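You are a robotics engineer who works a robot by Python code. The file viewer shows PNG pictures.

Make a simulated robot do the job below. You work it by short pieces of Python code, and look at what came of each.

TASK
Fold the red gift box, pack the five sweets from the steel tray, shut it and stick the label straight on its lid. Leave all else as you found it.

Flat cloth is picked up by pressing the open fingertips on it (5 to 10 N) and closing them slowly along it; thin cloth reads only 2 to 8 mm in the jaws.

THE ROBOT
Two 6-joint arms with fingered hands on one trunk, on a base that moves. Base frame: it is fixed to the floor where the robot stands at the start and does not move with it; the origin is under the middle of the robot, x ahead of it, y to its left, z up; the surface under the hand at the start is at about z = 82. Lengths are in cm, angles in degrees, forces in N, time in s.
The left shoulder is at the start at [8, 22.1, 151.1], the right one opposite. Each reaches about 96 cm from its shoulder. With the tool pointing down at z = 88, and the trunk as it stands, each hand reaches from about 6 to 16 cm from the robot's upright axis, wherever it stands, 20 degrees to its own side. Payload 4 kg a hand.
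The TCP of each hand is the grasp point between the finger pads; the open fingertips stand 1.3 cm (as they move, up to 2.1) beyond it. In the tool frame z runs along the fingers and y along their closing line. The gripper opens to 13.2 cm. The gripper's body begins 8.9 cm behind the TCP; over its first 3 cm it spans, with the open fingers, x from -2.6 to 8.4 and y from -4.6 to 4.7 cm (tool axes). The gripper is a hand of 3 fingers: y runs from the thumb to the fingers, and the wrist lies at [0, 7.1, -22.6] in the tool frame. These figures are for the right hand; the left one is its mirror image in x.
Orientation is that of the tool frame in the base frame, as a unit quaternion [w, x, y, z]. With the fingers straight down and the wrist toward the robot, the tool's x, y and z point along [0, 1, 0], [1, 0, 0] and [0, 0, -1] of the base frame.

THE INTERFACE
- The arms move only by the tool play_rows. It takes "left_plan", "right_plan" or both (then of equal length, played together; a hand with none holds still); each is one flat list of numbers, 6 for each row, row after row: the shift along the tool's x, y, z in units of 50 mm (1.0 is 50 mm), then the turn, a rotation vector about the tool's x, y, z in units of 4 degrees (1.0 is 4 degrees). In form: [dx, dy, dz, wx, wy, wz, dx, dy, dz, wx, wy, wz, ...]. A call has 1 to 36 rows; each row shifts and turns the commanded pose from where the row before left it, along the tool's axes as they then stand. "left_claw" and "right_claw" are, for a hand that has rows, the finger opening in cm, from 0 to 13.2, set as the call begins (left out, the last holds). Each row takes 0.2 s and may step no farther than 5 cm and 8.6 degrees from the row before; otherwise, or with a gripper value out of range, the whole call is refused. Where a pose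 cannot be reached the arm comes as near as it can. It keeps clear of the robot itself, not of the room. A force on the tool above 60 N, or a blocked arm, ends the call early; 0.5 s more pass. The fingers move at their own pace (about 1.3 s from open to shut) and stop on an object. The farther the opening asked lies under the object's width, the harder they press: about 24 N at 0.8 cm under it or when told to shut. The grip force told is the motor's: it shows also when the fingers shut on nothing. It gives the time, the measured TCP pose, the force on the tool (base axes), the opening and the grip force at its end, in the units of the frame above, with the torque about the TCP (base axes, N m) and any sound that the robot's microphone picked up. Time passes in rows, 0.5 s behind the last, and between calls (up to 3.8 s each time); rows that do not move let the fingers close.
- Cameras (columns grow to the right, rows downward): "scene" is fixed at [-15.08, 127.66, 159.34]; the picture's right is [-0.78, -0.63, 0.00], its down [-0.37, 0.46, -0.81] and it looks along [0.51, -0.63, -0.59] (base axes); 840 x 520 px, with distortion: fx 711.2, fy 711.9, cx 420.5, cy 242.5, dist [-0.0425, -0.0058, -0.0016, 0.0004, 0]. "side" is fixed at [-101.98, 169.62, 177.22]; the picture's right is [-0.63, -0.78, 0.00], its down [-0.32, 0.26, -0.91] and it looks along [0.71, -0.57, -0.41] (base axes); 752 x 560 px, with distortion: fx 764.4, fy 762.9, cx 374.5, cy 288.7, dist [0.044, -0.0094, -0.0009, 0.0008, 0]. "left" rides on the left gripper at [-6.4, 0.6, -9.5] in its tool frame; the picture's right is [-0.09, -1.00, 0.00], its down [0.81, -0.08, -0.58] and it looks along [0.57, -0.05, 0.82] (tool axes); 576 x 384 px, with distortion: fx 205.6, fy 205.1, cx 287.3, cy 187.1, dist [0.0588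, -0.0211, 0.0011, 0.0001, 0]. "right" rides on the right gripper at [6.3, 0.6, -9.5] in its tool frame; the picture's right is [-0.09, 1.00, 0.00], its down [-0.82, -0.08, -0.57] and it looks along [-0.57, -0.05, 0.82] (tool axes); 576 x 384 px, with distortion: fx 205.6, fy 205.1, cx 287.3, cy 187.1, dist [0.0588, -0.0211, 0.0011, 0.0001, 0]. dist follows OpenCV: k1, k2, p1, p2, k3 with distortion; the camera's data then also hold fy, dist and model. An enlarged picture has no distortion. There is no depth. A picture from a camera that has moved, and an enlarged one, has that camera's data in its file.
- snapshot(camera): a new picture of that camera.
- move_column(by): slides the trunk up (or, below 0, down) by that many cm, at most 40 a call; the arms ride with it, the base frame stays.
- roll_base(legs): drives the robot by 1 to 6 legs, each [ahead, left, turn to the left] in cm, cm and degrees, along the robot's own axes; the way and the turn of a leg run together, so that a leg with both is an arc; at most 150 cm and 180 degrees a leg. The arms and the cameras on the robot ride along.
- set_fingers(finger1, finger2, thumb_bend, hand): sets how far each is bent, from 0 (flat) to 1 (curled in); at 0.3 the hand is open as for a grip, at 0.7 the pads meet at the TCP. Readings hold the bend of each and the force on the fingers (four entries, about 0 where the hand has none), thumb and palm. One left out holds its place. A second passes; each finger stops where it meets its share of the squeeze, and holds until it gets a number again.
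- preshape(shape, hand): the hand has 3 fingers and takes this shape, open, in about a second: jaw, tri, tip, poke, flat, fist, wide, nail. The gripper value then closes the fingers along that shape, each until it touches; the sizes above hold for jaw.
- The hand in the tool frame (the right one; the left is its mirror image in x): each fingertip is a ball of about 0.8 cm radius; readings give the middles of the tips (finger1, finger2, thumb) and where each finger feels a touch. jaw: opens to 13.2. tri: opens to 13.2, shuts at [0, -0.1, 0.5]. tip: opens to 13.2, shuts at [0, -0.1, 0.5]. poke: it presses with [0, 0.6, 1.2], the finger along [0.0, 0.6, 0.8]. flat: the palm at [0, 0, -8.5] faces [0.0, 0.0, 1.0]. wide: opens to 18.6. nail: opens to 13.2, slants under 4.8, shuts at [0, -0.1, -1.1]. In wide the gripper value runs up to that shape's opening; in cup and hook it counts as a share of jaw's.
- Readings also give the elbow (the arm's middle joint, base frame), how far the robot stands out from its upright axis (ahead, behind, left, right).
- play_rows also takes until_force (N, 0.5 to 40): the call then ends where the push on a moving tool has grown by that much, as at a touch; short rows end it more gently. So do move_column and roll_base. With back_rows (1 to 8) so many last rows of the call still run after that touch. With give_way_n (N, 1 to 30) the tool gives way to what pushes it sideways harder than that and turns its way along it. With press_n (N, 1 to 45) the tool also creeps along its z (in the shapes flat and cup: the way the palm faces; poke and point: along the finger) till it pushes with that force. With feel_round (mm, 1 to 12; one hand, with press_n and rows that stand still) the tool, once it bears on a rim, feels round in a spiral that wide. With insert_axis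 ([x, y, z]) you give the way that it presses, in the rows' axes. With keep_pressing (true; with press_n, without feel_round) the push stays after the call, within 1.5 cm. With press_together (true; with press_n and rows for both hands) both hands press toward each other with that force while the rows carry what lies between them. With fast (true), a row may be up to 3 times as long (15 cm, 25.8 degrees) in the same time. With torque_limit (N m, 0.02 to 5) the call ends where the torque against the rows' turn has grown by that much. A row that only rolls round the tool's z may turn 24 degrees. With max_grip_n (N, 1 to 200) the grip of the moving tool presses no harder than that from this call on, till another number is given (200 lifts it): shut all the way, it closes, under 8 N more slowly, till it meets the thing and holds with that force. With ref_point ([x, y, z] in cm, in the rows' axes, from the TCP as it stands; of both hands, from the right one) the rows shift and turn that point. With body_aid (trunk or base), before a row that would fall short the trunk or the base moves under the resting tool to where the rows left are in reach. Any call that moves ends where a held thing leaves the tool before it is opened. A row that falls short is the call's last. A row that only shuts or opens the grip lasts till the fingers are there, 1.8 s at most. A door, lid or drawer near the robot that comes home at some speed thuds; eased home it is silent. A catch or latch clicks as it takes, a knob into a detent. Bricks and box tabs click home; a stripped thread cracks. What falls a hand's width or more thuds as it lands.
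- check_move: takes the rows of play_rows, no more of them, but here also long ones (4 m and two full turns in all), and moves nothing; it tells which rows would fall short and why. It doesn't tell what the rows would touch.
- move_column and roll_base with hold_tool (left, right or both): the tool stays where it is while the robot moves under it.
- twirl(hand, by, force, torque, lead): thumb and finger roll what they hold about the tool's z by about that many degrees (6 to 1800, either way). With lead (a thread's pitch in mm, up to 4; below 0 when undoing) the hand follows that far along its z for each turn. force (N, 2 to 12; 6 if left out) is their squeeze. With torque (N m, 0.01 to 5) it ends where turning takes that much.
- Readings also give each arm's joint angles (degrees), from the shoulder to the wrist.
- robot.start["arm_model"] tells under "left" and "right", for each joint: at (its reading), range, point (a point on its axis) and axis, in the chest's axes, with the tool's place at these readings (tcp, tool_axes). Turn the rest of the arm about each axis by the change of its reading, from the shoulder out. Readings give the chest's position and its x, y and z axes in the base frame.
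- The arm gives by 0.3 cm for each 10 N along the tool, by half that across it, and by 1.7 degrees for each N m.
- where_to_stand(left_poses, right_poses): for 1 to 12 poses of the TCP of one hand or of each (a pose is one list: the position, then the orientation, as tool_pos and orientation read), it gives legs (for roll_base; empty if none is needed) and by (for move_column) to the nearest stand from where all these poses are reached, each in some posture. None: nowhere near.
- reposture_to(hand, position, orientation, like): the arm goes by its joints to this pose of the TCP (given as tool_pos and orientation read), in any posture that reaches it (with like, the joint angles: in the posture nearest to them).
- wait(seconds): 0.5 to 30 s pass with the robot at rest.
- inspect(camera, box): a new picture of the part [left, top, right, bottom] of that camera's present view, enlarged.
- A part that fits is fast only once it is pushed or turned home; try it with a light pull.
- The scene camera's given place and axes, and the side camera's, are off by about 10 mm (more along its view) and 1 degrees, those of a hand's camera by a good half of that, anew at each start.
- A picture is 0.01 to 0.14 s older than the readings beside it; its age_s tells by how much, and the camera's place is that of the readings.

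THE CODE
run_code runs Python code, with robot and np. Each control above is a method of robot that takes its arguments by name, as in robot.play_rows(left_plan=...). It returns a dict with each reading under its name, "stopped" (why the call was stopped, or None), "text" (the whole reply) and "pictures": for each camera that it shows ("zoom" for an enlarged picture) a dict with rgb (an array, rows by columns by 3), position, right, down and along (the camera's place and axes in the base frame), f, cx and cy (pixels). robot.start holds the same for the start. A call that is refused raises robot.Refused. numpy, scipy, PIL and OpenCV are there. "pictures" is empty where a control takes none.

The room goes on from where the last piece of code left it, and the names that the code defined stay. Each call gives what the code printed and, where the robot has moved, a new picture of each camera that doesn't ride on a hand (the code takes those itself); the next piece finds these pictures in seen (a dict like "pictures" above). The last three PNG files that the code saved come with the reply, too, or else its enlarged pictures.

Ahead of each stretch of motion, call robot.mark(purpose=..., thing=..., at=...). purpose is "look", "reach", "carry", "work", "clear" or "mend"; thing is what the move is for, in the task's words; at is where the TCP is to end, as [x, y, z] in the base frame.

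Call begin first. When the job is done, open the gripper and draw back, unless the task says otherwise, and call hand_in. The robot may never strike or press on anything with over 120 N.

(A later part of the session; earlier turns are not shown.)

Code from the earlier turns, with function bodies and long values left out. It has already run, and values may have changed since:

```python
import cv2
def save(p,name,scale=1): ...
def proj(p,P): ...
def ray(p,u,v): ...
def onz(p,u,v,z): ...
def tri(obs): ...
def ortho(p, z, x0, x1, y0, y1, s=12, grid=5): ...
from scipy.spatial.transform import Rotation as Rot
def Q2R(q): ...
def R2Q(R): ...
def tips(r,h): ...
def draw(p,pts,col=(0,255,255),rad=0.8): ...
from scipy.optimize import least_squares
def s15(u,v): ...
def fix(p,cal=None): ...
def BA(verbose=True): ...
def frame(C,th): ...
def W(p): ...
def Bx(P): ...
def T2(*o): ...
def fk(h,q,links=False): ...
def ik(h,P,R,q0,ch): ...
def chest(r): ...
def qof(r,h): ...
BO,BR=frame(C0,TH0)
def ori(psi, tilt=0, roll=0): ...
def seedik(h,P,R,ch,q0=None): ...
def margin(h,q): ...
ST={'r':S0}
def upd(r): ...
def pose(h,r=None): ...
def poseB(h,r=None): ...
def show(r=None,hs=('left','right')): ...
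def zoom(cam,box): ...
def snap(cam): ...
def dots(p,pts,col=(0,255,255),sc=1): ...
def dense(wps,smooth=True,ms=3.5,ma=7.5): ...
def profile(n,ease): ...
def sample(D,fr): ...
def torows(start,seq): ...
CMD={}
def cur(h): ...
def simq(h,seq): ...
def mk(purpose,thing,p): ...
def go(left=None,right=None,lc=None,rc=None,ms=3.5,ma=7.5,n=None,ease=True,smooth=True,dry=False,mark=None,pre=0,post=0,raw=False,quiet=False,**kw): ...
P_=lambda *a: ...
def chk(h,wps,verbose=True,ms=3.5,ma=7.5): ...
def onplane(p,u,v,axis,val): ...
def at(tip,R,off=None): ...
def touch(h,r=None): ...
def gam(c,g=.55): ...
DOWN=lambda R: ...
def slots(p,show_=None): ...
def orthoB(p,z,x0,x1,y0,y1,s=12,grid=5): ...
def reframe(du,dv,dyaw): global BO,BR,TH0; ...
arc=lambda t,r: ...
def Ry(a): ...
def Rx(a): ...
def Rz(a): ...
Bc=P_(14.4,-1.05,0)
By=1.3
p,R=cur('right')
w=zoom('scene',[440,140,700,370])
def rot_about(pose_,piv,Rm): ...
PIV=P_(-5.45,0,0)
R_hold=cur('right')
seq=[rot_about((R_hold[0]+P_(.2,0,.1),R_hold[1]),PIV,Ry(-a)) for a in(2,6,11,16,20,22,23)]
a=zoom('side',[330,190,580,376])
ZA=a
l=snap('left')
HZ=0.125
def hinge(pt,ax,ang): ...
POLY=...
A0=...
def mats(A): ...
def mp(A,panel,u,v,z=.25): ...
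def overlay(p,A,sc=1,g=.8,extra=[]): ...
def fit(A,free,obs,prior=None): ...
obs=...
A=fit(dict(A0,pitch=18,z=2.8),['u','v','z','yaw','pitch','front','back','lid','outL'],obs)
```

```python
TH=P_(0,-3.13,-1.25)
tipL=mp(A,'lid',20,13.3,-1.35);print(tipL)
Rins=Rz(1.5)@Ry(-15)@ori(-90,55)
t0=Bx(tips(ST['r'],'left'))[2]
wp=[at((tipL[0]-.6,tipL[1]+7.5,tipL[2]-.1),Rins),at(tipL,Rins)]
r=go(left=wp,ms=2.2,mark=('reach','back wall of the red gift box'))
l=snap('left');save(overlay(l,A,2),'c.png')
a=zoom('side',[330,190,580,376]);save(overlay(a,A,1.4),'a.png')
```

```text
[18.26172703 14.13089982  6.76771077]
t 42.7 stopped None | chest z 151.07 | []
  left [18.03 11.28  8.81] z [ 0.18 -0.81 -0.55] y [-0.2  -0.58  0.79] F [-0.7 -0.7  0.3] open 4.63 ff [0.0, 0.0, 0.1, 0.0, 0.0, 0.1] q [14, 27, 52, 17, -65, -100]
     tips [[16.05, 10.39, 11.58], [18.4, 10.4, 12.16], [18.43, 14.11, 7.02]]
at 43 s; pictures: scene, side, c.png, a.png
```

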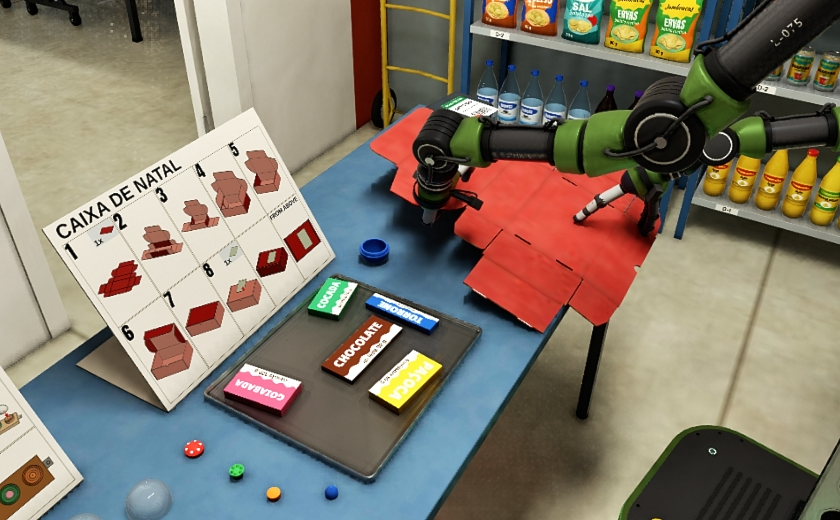

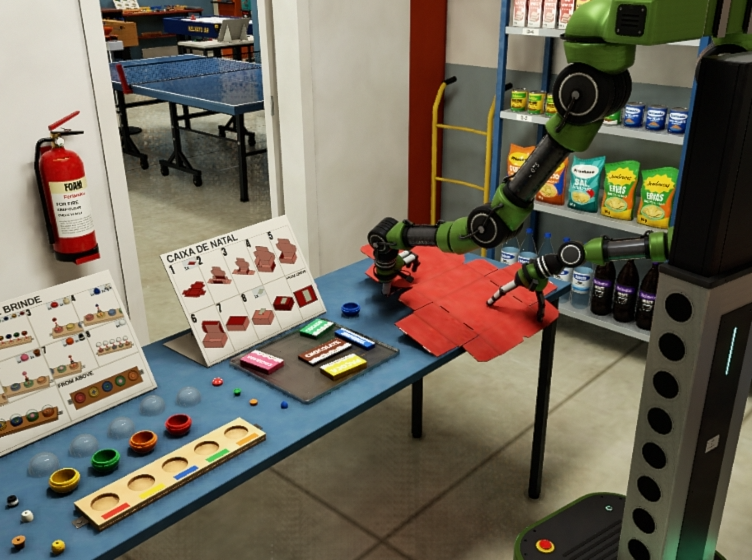

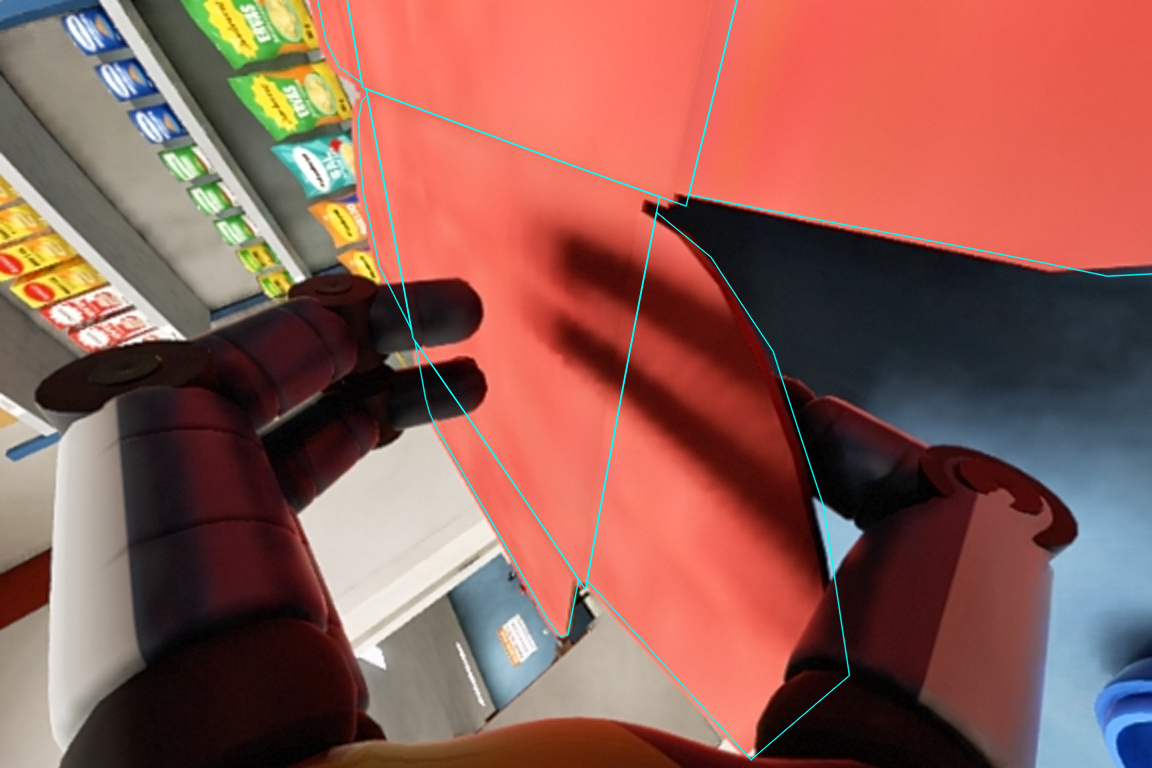

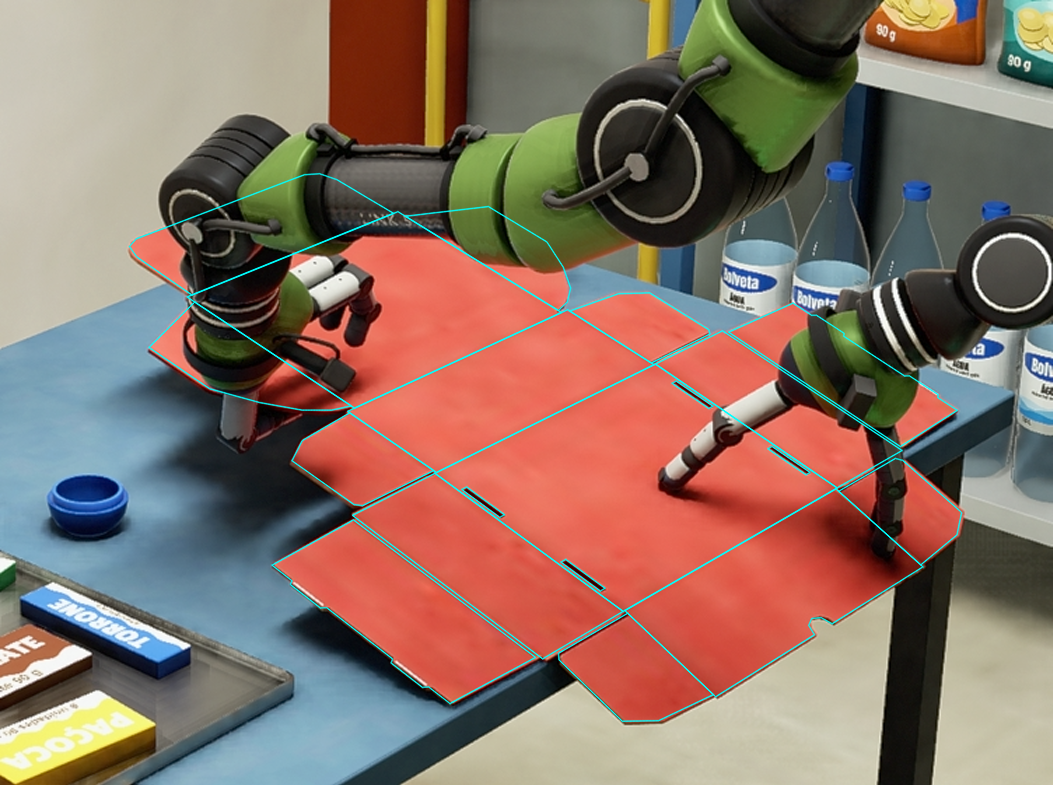

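```python
reframe(-.5,.3,1.56);EDGE=-8.43;PIV=P_(EDGE,0,0)
tL=Bx(tips(ST['r'],'left'))[2];pL,RL=cur('left');TH=RL.T@(tL-pL)
def backhinge(beta): return PIV+Ry(-beta)@P_(8.15-EDGE,0,HZ)
h0=backhinge(17.3);d=tL-h0;rL=np.hypot(d[0],d[2]);a0=np.degrees(np.arctan2(d[2],d[0]));print(rL,a0,tL)
def Lpose(beta,phi,v=None,roll=None):
    a=np.radians(phi-5.3);h=backhinge(beta)
    roll=np.interp(phi,[14,42,115],[15,27,78]) if roll is None else roll
    return at(P_(h[0]+rL*np.cos(a),tL[1] if v is None else v,h[2]+rL*np.sin(a)),Ry(-roll)@ori(-90,55))
R0_=cur('right');Rs=[];Ls=[]
for a,phi in zip((2,6,10,14,18,21.5,24,25.3,26),(15.5,19,23,27,32,36,39,41,42)):
    Rs.append(rot_about(R0_,PIV,Ry(a)));Ls.append(Lpose(np.clip(20.5-a,0,17.3),phi))
L2=[Lpose(0,phi) for phi in np.arange(47,116,6)]
go(left=Ls+L2,right=Rs+[Rs[-1]]*len(L2),raw=True,dry=True)
r=go(left=Ls,right=Rs,raw=True,post=2,mark=('work','back wall of the red gift box'));CMD.pop('right',None)
print(touch('left'),touch('right'),np.array(r['left_mean force'])@BR,np.array(r['right_mean force'])@BR)
A=dict(A0,back=42);a=zoom('side',[330,170,580,356]);save(overlay(a,A,1.4),'a.png')
```

```text
12.098346657415311 9.388987171358037 [19.29903379 13.29185023  7.02350039]
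left 21 rows qmin [  14.  -15.   51.   17.  -64. -202.    0.] qmax [  17.   27.   89.  109.  -20. -100.    0.] maxstep 21.0
right 21 rows qmin [-32. -11.  82.  19. -51. 142.   0.] qmax [-27.   2.  89.  21. -23. 148.   0.] maxstep 5.0
left hand would fall short: row 20, 21 (row 20: joint 6 at its end (1 is at the shoulder); short by 0.3 cm and 1.0 degrees; another posture of the arm reaches the last pose; with body_aid the robot looks for a place from which the rows are in reach)
left fingertips at the last pose, as now bent (base frame): [[31.1, 30.2, 93.5], [31.6, 30.2, 95.8], [35.8, 34.5, 93.5]]
right fingertips at the last pose, as now bent (base frame): [[22.3, 7.7, 82.9], [20.5, 9.3, 82.9], [31.3, 19.6, 82.4]]
t 45.5 stopped None | chest z 151.2 | []
  left [16.82 10.41  8.93] z [ 0.26 -0.82 -0.51] y [-0.37 -0.58  0.73] F [ 0.8  1.6 -3. ] open 4.54 ff [0.1, 0.0, 0.0, 0.0, 3.2, 0.1] q [14, 16, 66, 19, -57, -103]
     tips [[14.29, 9.56, 11.23], [16.46, 9.5, 12.27], [17.7, 13.2, 7.26]]
  right [-7.19 -5.78  1.57] z [-0.03  0.02 -1.  ] y [-0.76 -0.65  0.01] F [-4.7 -2.7  9. ] open 13.22 ff [0.0, 0.0, 0.1, 0.0, 10.6, 0.0] q [-27, 0, 84, 22, -50, 146]
     tips [[-12.03, -11.55, 1.2], [-13.58, -9.66, 1.1], [-1.64, -0.84, 1.03]]
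[None, None, ([17.14, 13.07, 7.78], [-0.56, -0.13, 0.52])] [None, None, ([-1.57, -0.91, 0.34], [0.07, -0.07, -0.69])] [ 1.43144572  1.44784777 -2.93      ] [-3.43127147 -2.62542875 10.6       ]
at 46 s; pictures: scene, side, a.png
```

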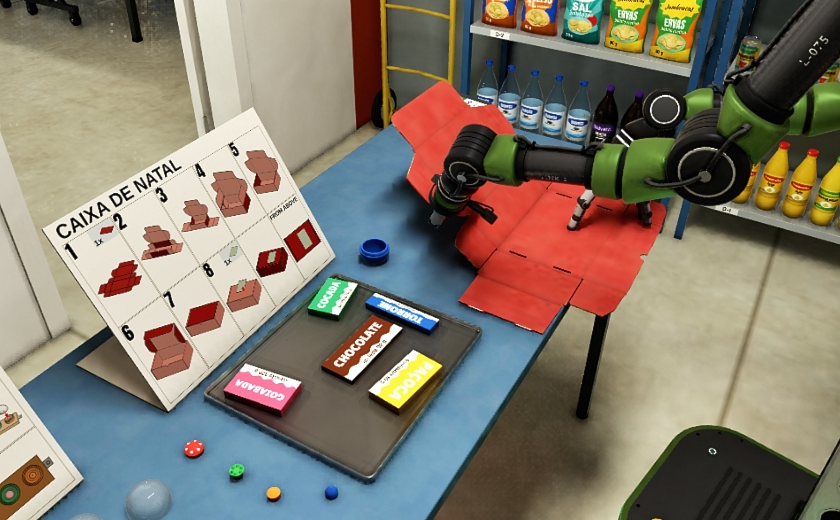

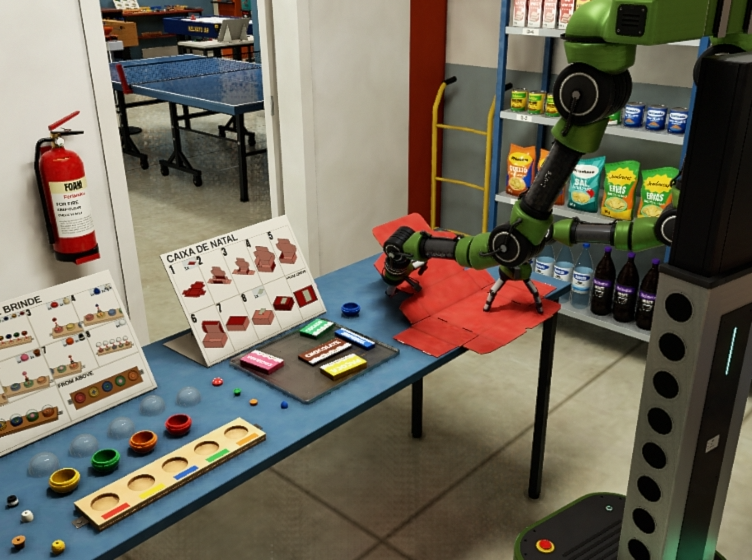

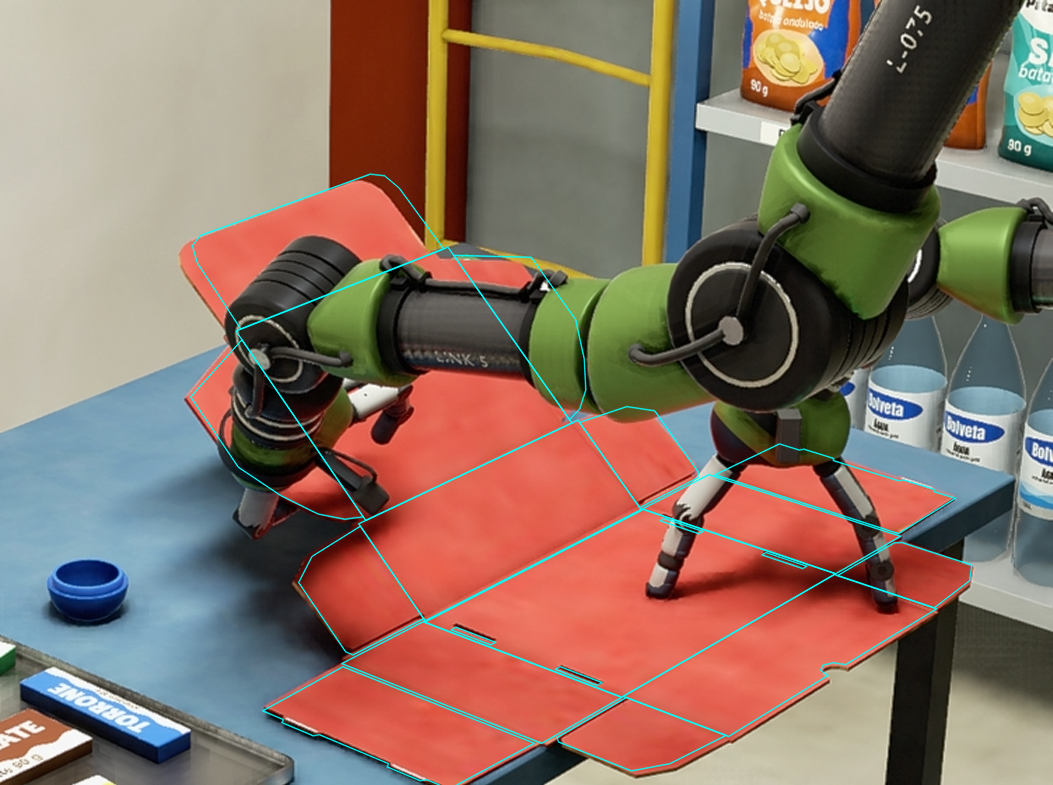

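```python
rollf=lambda phi: np.interp(phi,[42,104],[27,63])
ph=[46,52,59,66,73,80,87,93,98,102,104]
L2=[Lpose(0,x,roll=rollf(x)) for x in ph]+[Lpose(0,x,roll=63) for x in(104,100,95,90,87)]
pR,RR_=cur('right')
R2=[(pR+P_(0.1,0.05,-.2),RR_)]+[(pR+P_(0.15,0.1,-.35),RR_)]*(len(L2)-1)
go(left=L2,right=R2,raw=True,dry=True)
r=go(left=L2,right=R2,raw=True,post=2,mark=('work','back wall of the red gift box'));CMD.pop('right',None)
print(touch('left'),np.array(r['left_mean force'])@BR,np.array(r['right_mean force'])@BR)
A=dict(A0,back=90);a=zoom('side',[350,160,600,346]);save(overlay(a,A,1.4),'a.png');ZA=a
b=zoom('scene',[400,60,700,340]);save(overlay(b,A,1.4),'b.png');ZB=b
```

```text
left 16 rows qmin [  15.  -13.   67.   20.  -55. -142.    0.] qmax [  17.   15.   92.   52.  -25. -104.    0.] maxstep 6.0
right 16 rows qmin [-27.   1.  81.  23. -50. 145.   0.] qmax [-27.   1.  82.  23. -49. 145.   0.] maxstep 0.0
every row is in reach
left fingertips at the last pose, as now bent (base frame): [[36.5, 30.9, 95.1], [37.6, 31.1, 97.3], [41.0, 35.2, 93.9]]
right fingertips at the last pose, as now bent (base frame): [[22.4, 7.9, 82.5], [20.6, 9.5, 82.5], [31.4, 19.8, 82.1]]
t 50.3 stopped None | chest z 151.13 | []
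  left [ 8.33 10.5  12.92] z [ 0.51 -0.82 -0.26] y [-0.73 -0.57  0.37] F [ 1.8 -0.9  0.5] open 4.76 ff [0.1, 0.0, 0.1, 0.0, 1.4, 0.0] q [16, -9, 88, 50, -25, -139]
     tips [[4.93, 9.66, 13.3], [6.08, 9.6, 15.42], [10.08, 13.18, 11.99]]
  right [-7.15 -5.61  1.42] z [-0.03  0.02 -1.  ] y [-0.76 -0.65  0.01] F [-2.9 -3.3 12.9] open 13.15 ff [0.9, 0.2, 0.1, 0.1, 12.5, 0.0] q [-27, 1, 83, 23, -50, 146]
     tips [[-11.99, -11.36, 1.01], [-13.61, -9.59, 1.05], [-1.58, -0.67, 0.92]]
[None, None, ([9.25, 13.2, 12.03], [-0.83, 0.02, 0.03])] [ 1.14736697 -0.39057527 -0.01      ] [-3.13985921 -2.34262335 13.44      ]
at 50 s; pictures: scene, side, a.png, b.png
```

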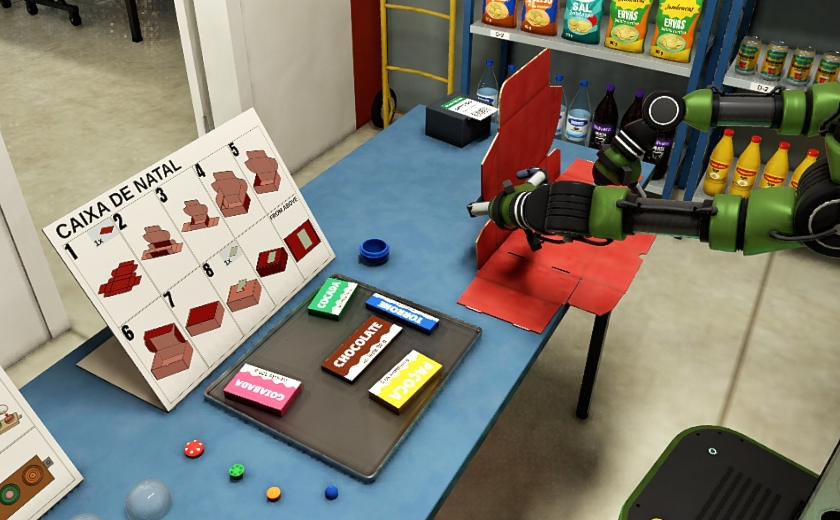

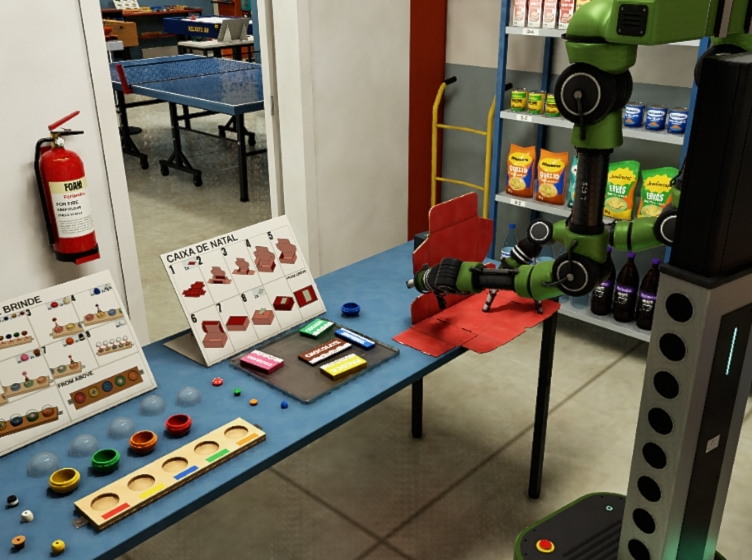

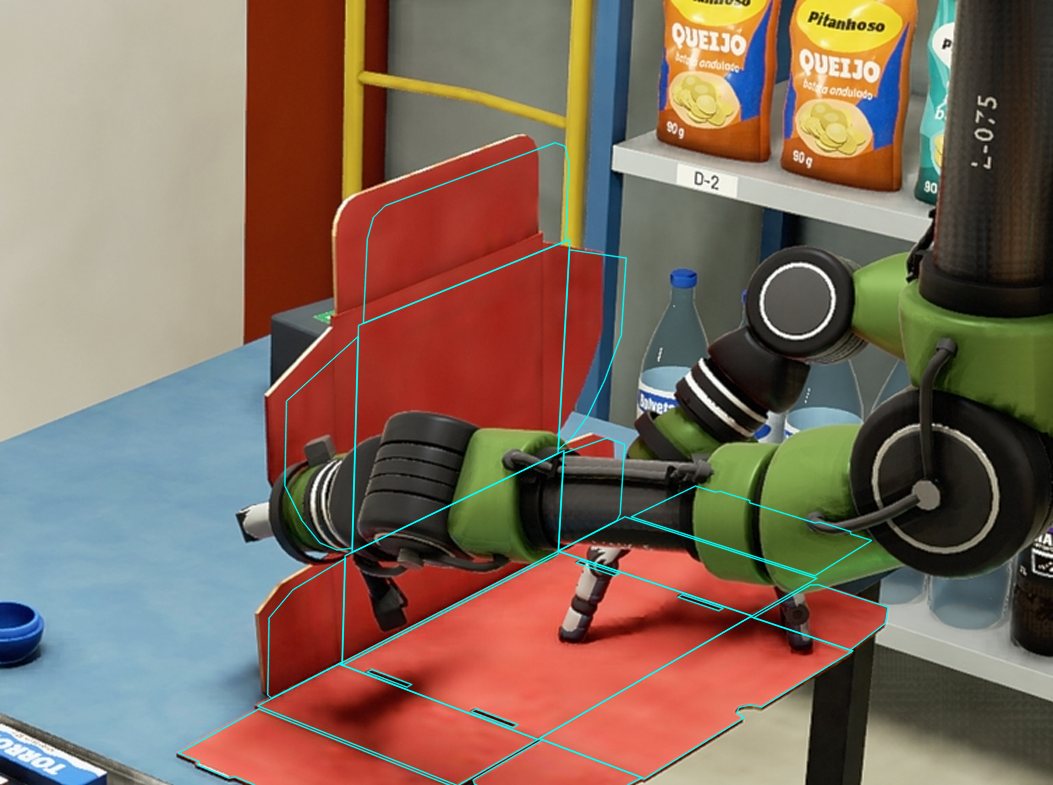

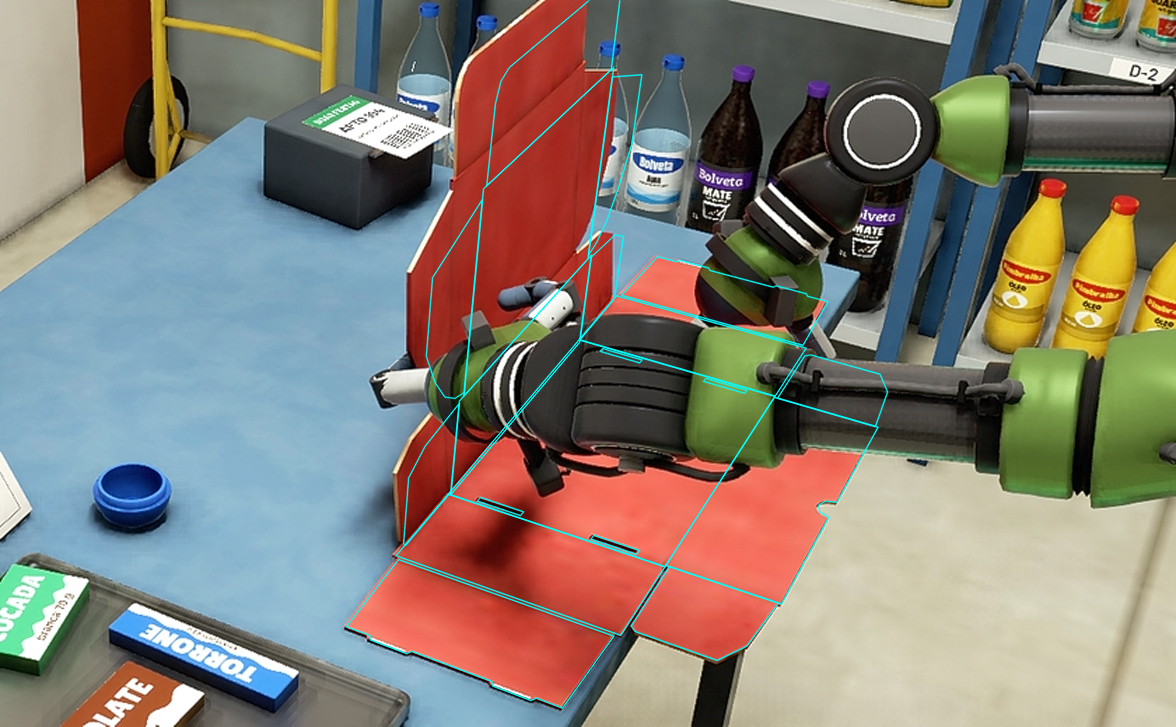

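```python
L2=[Lpose(0,x,roll=ro) for x,ro in[(92,63),(99,64),(106,66),(111,68),(114,69),(115,69),(115,69),(111,68),(104,65),(97,62),(90,59),(85,57),(82,56)]]
go(left=L2,raw=True,dry=True)
r=go(left=L2,raw=True,post=2,mark=('work','back wall of the red gift box'))
print(touch('left'),np.array(r['left_mean force'])@BR);show(hs=['right'])
A=dict(A0,back=86);a=zoom('side',[350,160,600,346]);save(overlay(a,A,1.4),'a.png');ZA=a
```

```text
left 13 rows qmin [  16.  -16.   87.   36.  -32. -168.    0.] qmax [  17.   -5.   90.   77.  -21. -124.    0.] maxstep 14.0
every row is in reach
left fingertips at the last pose, as now bent (base frame): [[37.7, 31.1, 95.5], [39.0, 31.2, 97.5], [42.1, 35.3, 93.7]]
t 53.4 stopped None | chest z 151.13 | []
  left [ 9.18 10.57 12.68] z [ 0.47 -0.82 -0.32] y [-0.68 -0.57  0.46] F [ 0.2 -0.1  1.2] open 4.54 ff [0.0, 0.0, 0.0, 0.0, 0.9, 0.1] q [16, -6, 89, 36, -32, -124]
     tips [[5.85, 9.75, 13.47], [7.24, 9.67, 15.43], [10.81, 13.25, 11.56]]
[None, None, ([10.02, 13.27, 11.68], [-0.8, 0.02, 0.12])] [ 1.1690166   0.71686832 -0.01      ]
t 53.4 stopped None | chest z 151.13 | []
  right [-7.13 -5.59  1.44] z [-0.03  0.02 -1.  ] y [-0.76 -0.65  0.01] F [-2.8 -2.  12.7] open 13.18 ff [1.1, 0.1, 0.0, 0.0, 12.8, 0.1] q [-27, 1, 83, 23, -50, 146]
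     tips [[-11.97, -11.35, 1.03], [-13.59, -9.58, 1.07], [-1.41, -0.69, 0.9]]
at 53 s; pictures: scene, side, a.png
```

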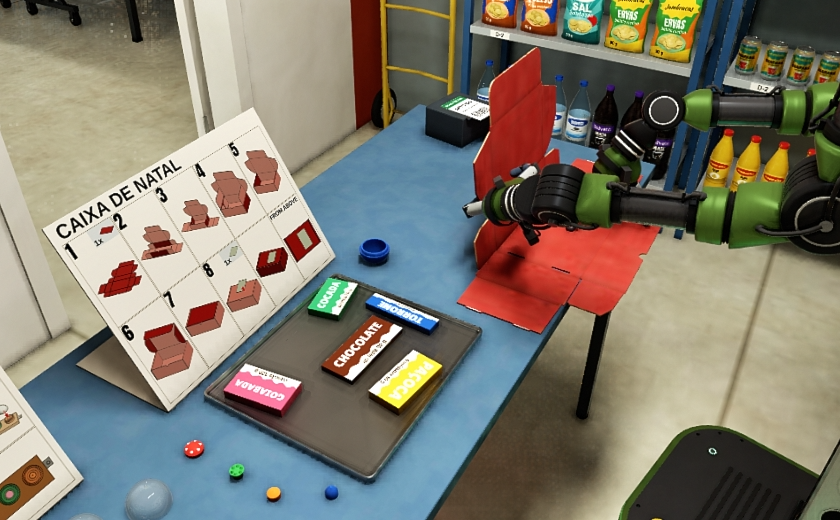

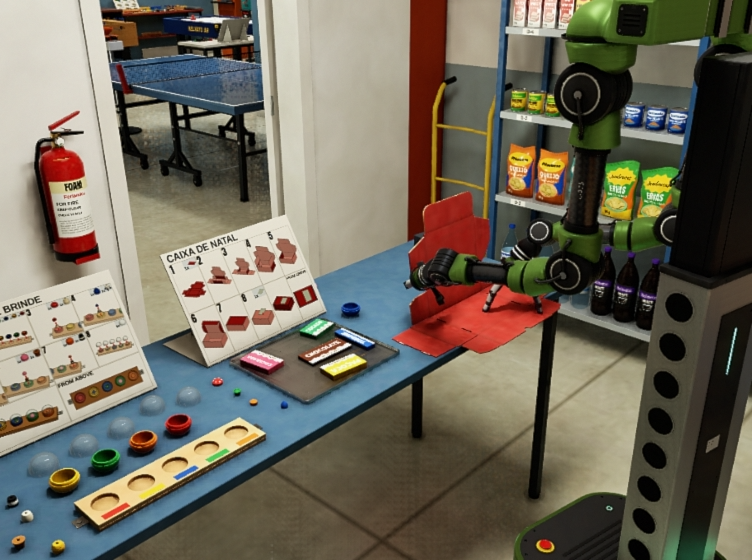

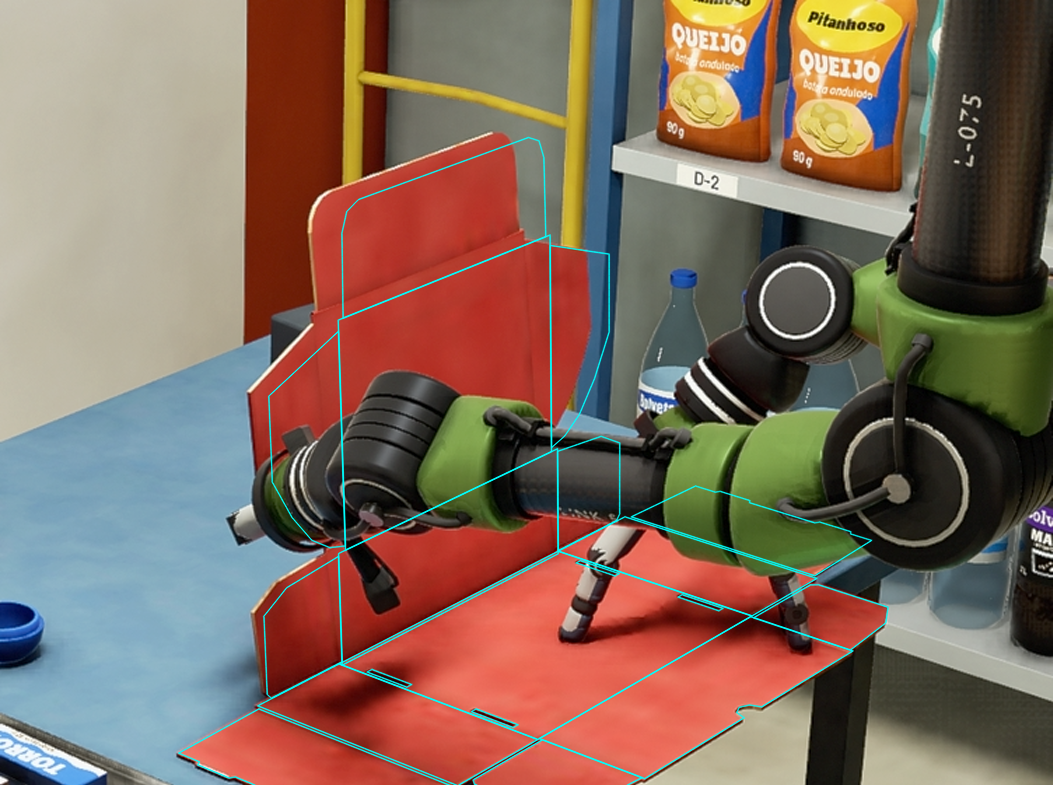

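```python
L2=[Lpose(0,x,roll=ro) for x,ro in[(78,54),(73,51),(68,48),(64,45),(61,43),(60,42)]]
r=go(left=L2,raw=True,post=2,mark=('clear','back wall of the red gift box'))
print(touch('left'),np.array(r['left_mean force'])@BR)
A=dict(A0,back=65);a=zoom('side',[350,160,600,346]);save(overlay(a,A,1.4),'a.png');ZA=a
l=snap('left');save(overlay(l,A,2),'c.png')
```

```text
t 55.7 stopped None | chest z 151.13 | []
  left [13.76 10.5  11.29] z [ 0.38 -0.82 -0.43] y [-0.55 -0.57  0.61] F [ 0.9  0.5 -0.2] open 4.61 ff [0.0, 0.0, 0.0, 0.0, 0.6, 0.0] q [15, 5, 80, 24, -46, -110]
     tips [[10.72, 9.67, 12.86], [12.55, 9.59, 14.43], [15.08, 13.27, 9.9]]
[None, None, ([14.36, 13.21, 10.31], [-0.72, -0.06, 0.41])] [ 0.50150772  0.41531916 -0.22      ]
at 56 s; pictures: scene, side, a.png, c.png
```

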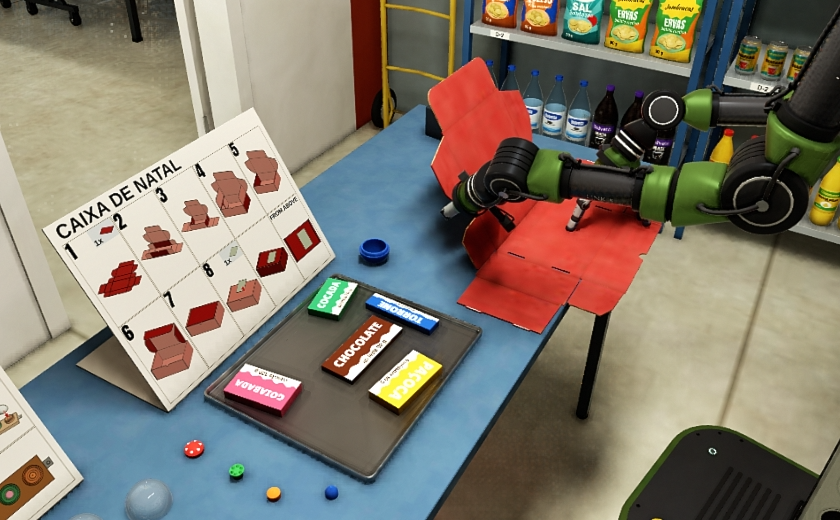

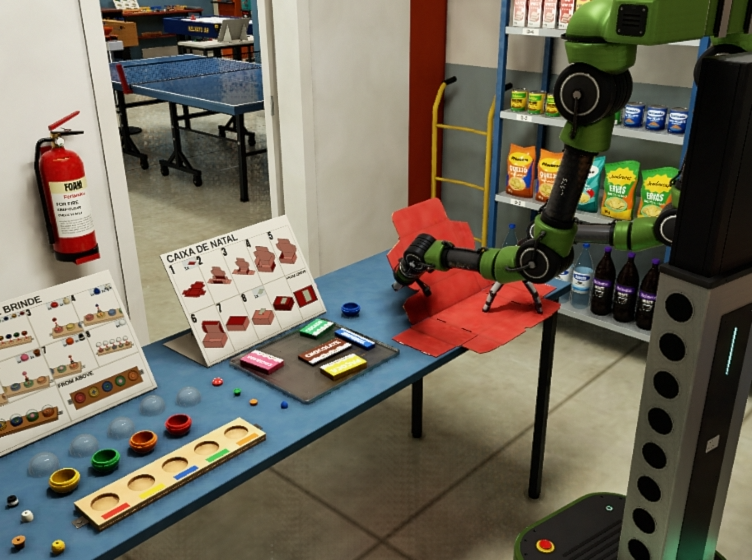

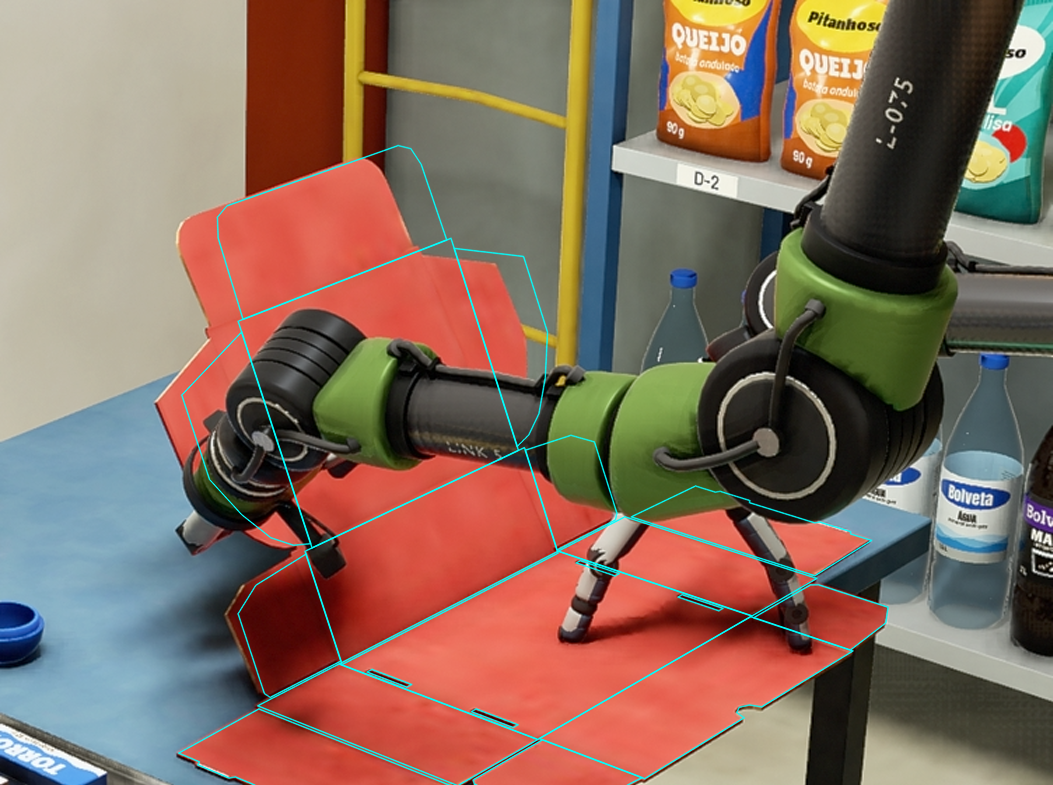

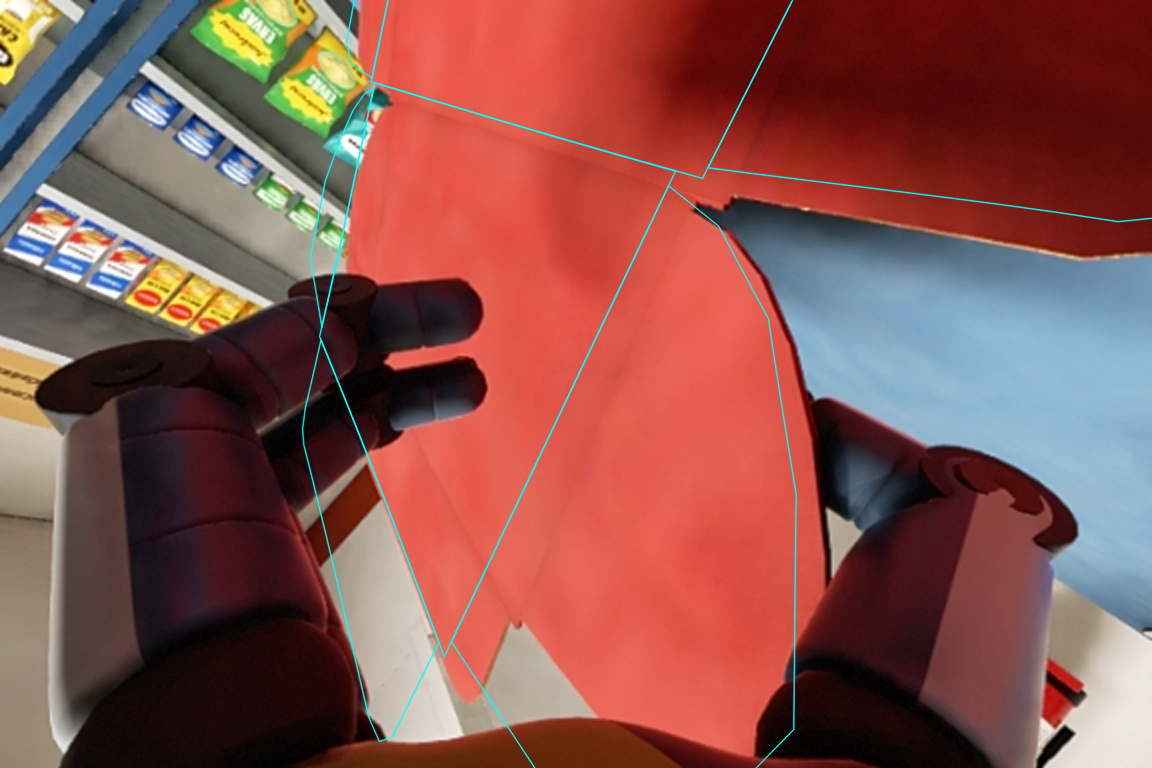

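```python
L2=[Lpose(0,x,roll=ro) for x,ro in[(55,39),(48,34),(41,29),(34,24),(28,21)]]
p,R=L2[-1]
L2+=[(p+P_(0,1.5,-.3),R),(p+P_(-.2,4.5,-.3),R),(p+P_(-.7,7.5,0),R),(p+P_(-1.2,9.5,.3),R)]
r=go(left=L2,raw=True,mark=('clear','back wall of the red gift box'))
A=dict(A0,back=30);a=zoom('side',[330,170,580,356]);save(overlay(a,A,1.4),'a.png');ZA=a
l=snap('left');save(overlay(l,A,2),'c.png')
```

```text
t 59.0 stopped None | chest z 151.14 | []
  left [17.35 20.07  6.71] z [ 0.21 -0.82 -0.54] y [-0.3  -0.57  0.76] F [-0.1  0.2  0. ] open 4.63 ff [0.0, 0.0, 0.0, 0.0, 0.1, 0.0] q [25, 25, 51, 23, -60, -115]
     tips [[15.07, 19.23, 9.25], [17.34, 19.16, 10.07], [18.09, 22.85, 4.95]]
at 59 s; pictures: scene, side, a.png, c.png
```

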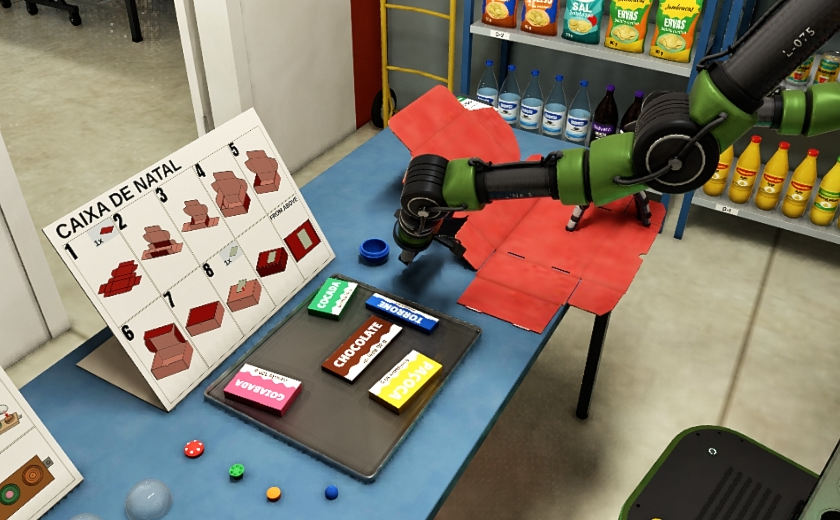

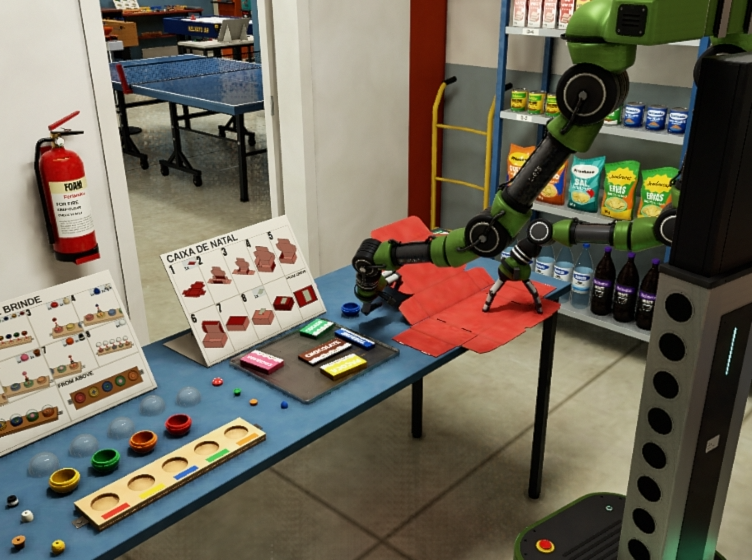

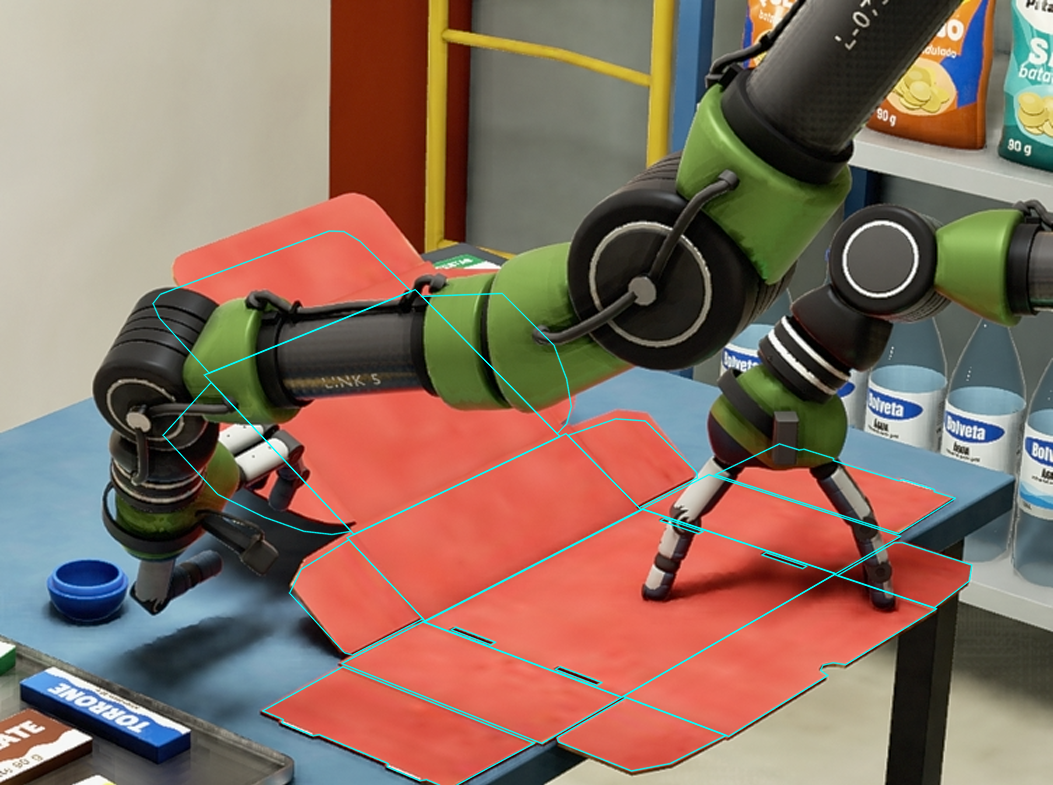

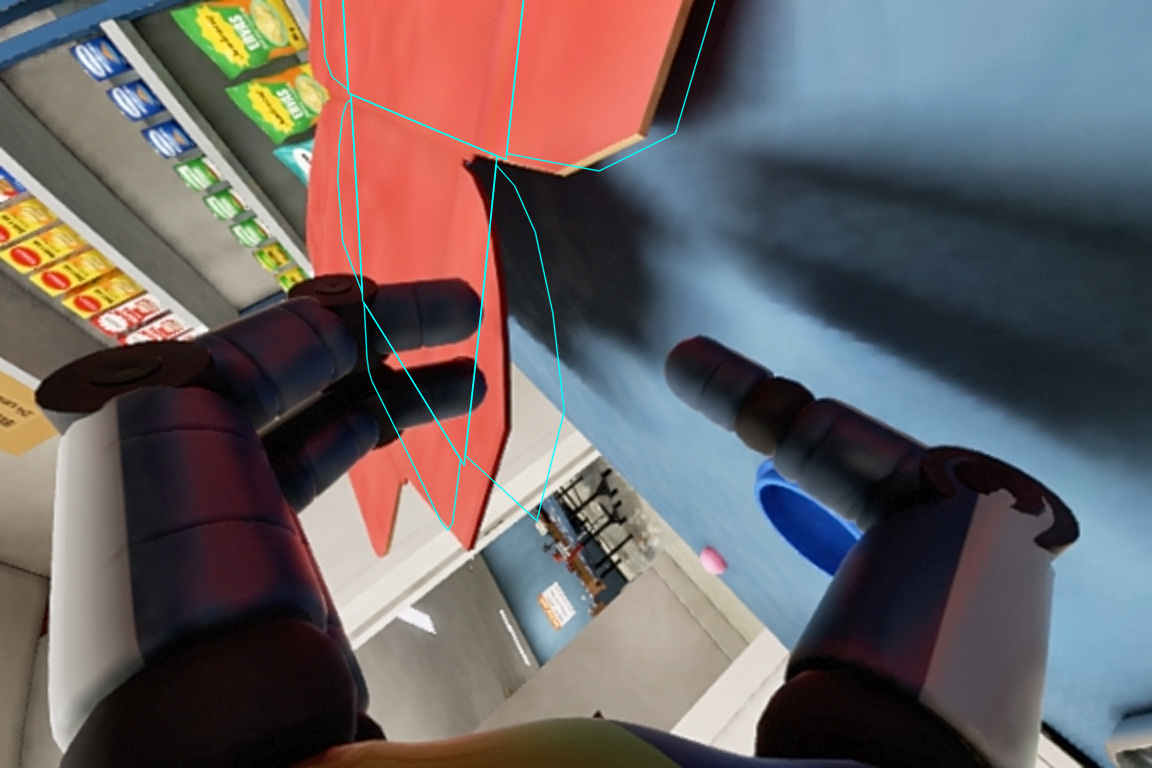

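```python
TH=P_(0,-3.13,-1.2)
pR,RR_=cur('right');pL,RL=cur('left')
RW=[(pR+P_(.5,0,2.2),ori(-135)),(P_(1.5,-7.6,3.6),ori(-102)),(P_(3.3,-8,2.5),ori(-90))]
LW=[(pL+P_(-5,2,2),Ry(-12)@ori(-75,48)),(P_(-5,13,6.5),ori(-22,30)),at((-21.7,6,2.2),ori(0,22))]
s=go(left=LW,right=RW,dry=True)
chk('left',LW+[at((-21.5,6,-1.2),ori(0,24)),at((-17.6,6,-1.3),ori(0,26)),at((-16.5,6,3.5),ori(0,26)),at((-11,6,6.3),ori(0,28)),at((-6,6,1.8),ori(0,28))])
```

```text
left 17 rows qmin [ -29.  -19.   54.   -3. -103. -110.    0.] qmax [ 26.  23. 105.  20. -62.  41.   0.] maxstep 11.0
right 17 rows qmin [-27.   1.  49.  23. -75.  85.   0.] qmax [-18.  26.  86.  41. -51. 145.   0.] maxstep 5.0
every row is in reach
left fingertips at the last pose, as now bent (base frame): [[16.6, 23.2, 86.5], [16.2, 25.6, 86.5], [10.6, 23.6, 84.3]]
right fingertips at the last pose, as now bent (base frame): [[39.3, 6.0, 83.2], [36.9, 5.6, 83.3], [36.1, 20.6, 83.1]]
24 every row is in reach
    end [-15.  -2.  88.   5. -97.  27.   0.]
at 59 s; pictures: scene, side
```

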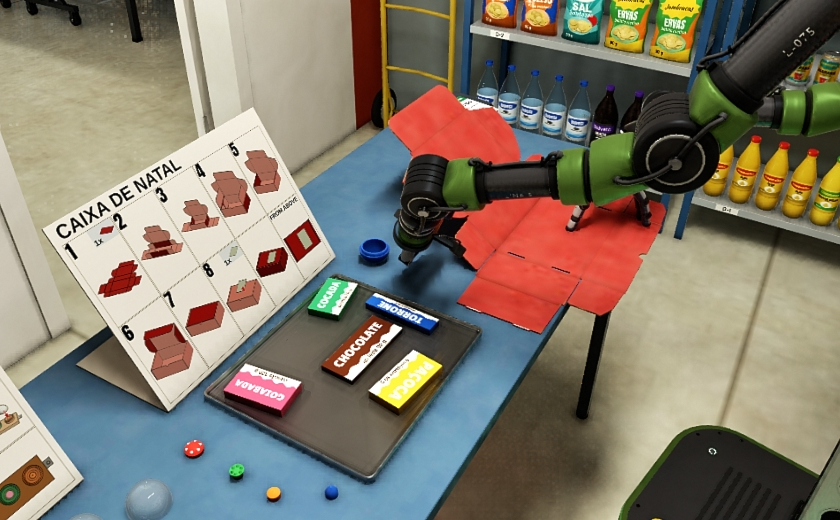

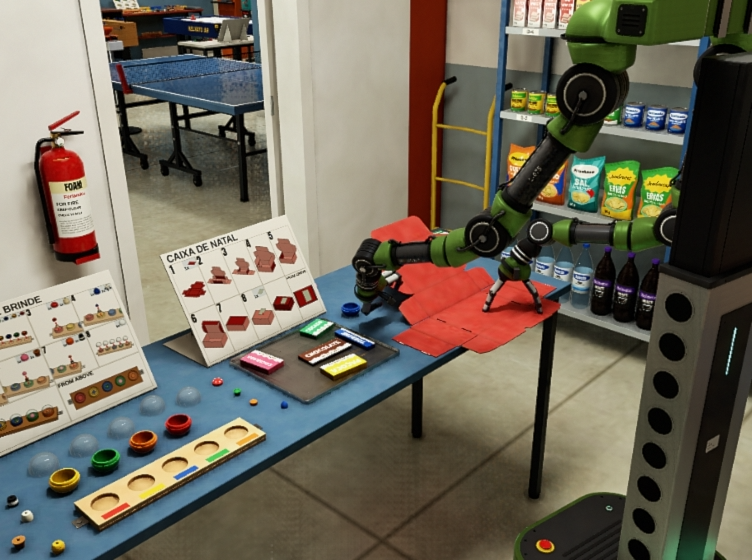

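```python
r=go(left=LW,right=RW,mark=('reach','front wall of the red gift box','left'));CMD.pop('right',None)
p,R=cur('right')
seq=[(p+P_(0,0,-.3),R)]*2+[(p+P_(-d,0,-.3),R) for d in(.4,1.1,1.9,2.7,3.5,4.1,4.4,4.4)]
r=go(right=seq,raw=True,press_n=6,mark=('work','red gift box (slide the blank to the table edge)'));print(touch('right'))
w=zoom('scene',[440,140,700,370]);save(w,'b.png');sl=slots(w,'a.png');print(sl.round(2))
```

```text
t 63.1 stopped None | chest z 151.12 | []
  left [-18.13   5.96   2.6 ] z [ 0.37 -0.   -0.93] y [0.93 0.01 0.37] F [ 0.  -0.4 -1.1] open 4.63 ff [0.0, 0.0, 0.1, 0.0, 0.0, 0.0] q [-29, -19, 105, 12, -99, 42]
     tips [[-15.68, 4.79, 4.83], [-15.66, 7.2, 4.73], [-21.5, 5.99, 2.52]]
  right [ 3.15 -8.    1.61] z [-0.03 -0.01 -1.  ] y [ 0.   -1.    0.01] F [0.1 0.9 0.1] open 13.18 ff [0.1, 0.0, 0.0, 0.0, 0.9, 0.0] q [-18, 27, 47, 41, -75, 86]
     tips [[4.33, -15.38, 1.17], [1.99, -15.5, 1.28], [3.15, -0.49, 1.14]]
t 65.8 stopped None | chest z 151.13 | []
  right [-1.04 -7.91  1.52] z [-0.02 -0.01 -1.  ] y [-0.   -1.    0.01] F [2.1 0.  6.4] open 13.15 ff [0.8, 0.1, 0.1, 0.0, 5.9, 0.0] q [-19, 18, 61, 40, -78, 89]
     tips [[0.12, -15.3, 1.03], [-2.34, -15.34, 1.13], [-1.04, -0.38, 0.97]]
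[([0.17, -15.35, 0.38], [0.05, -0.05, -0.65]), None, ([-1.03, -0.39, 0.32], [0.02, -0.01, -0.65])]
[[  1.69  12.04]
 [ -6.97  12.02]
 [ -6.99 -11.93]]
at 66 s; pictures: scene, side, b.png, a.png
```

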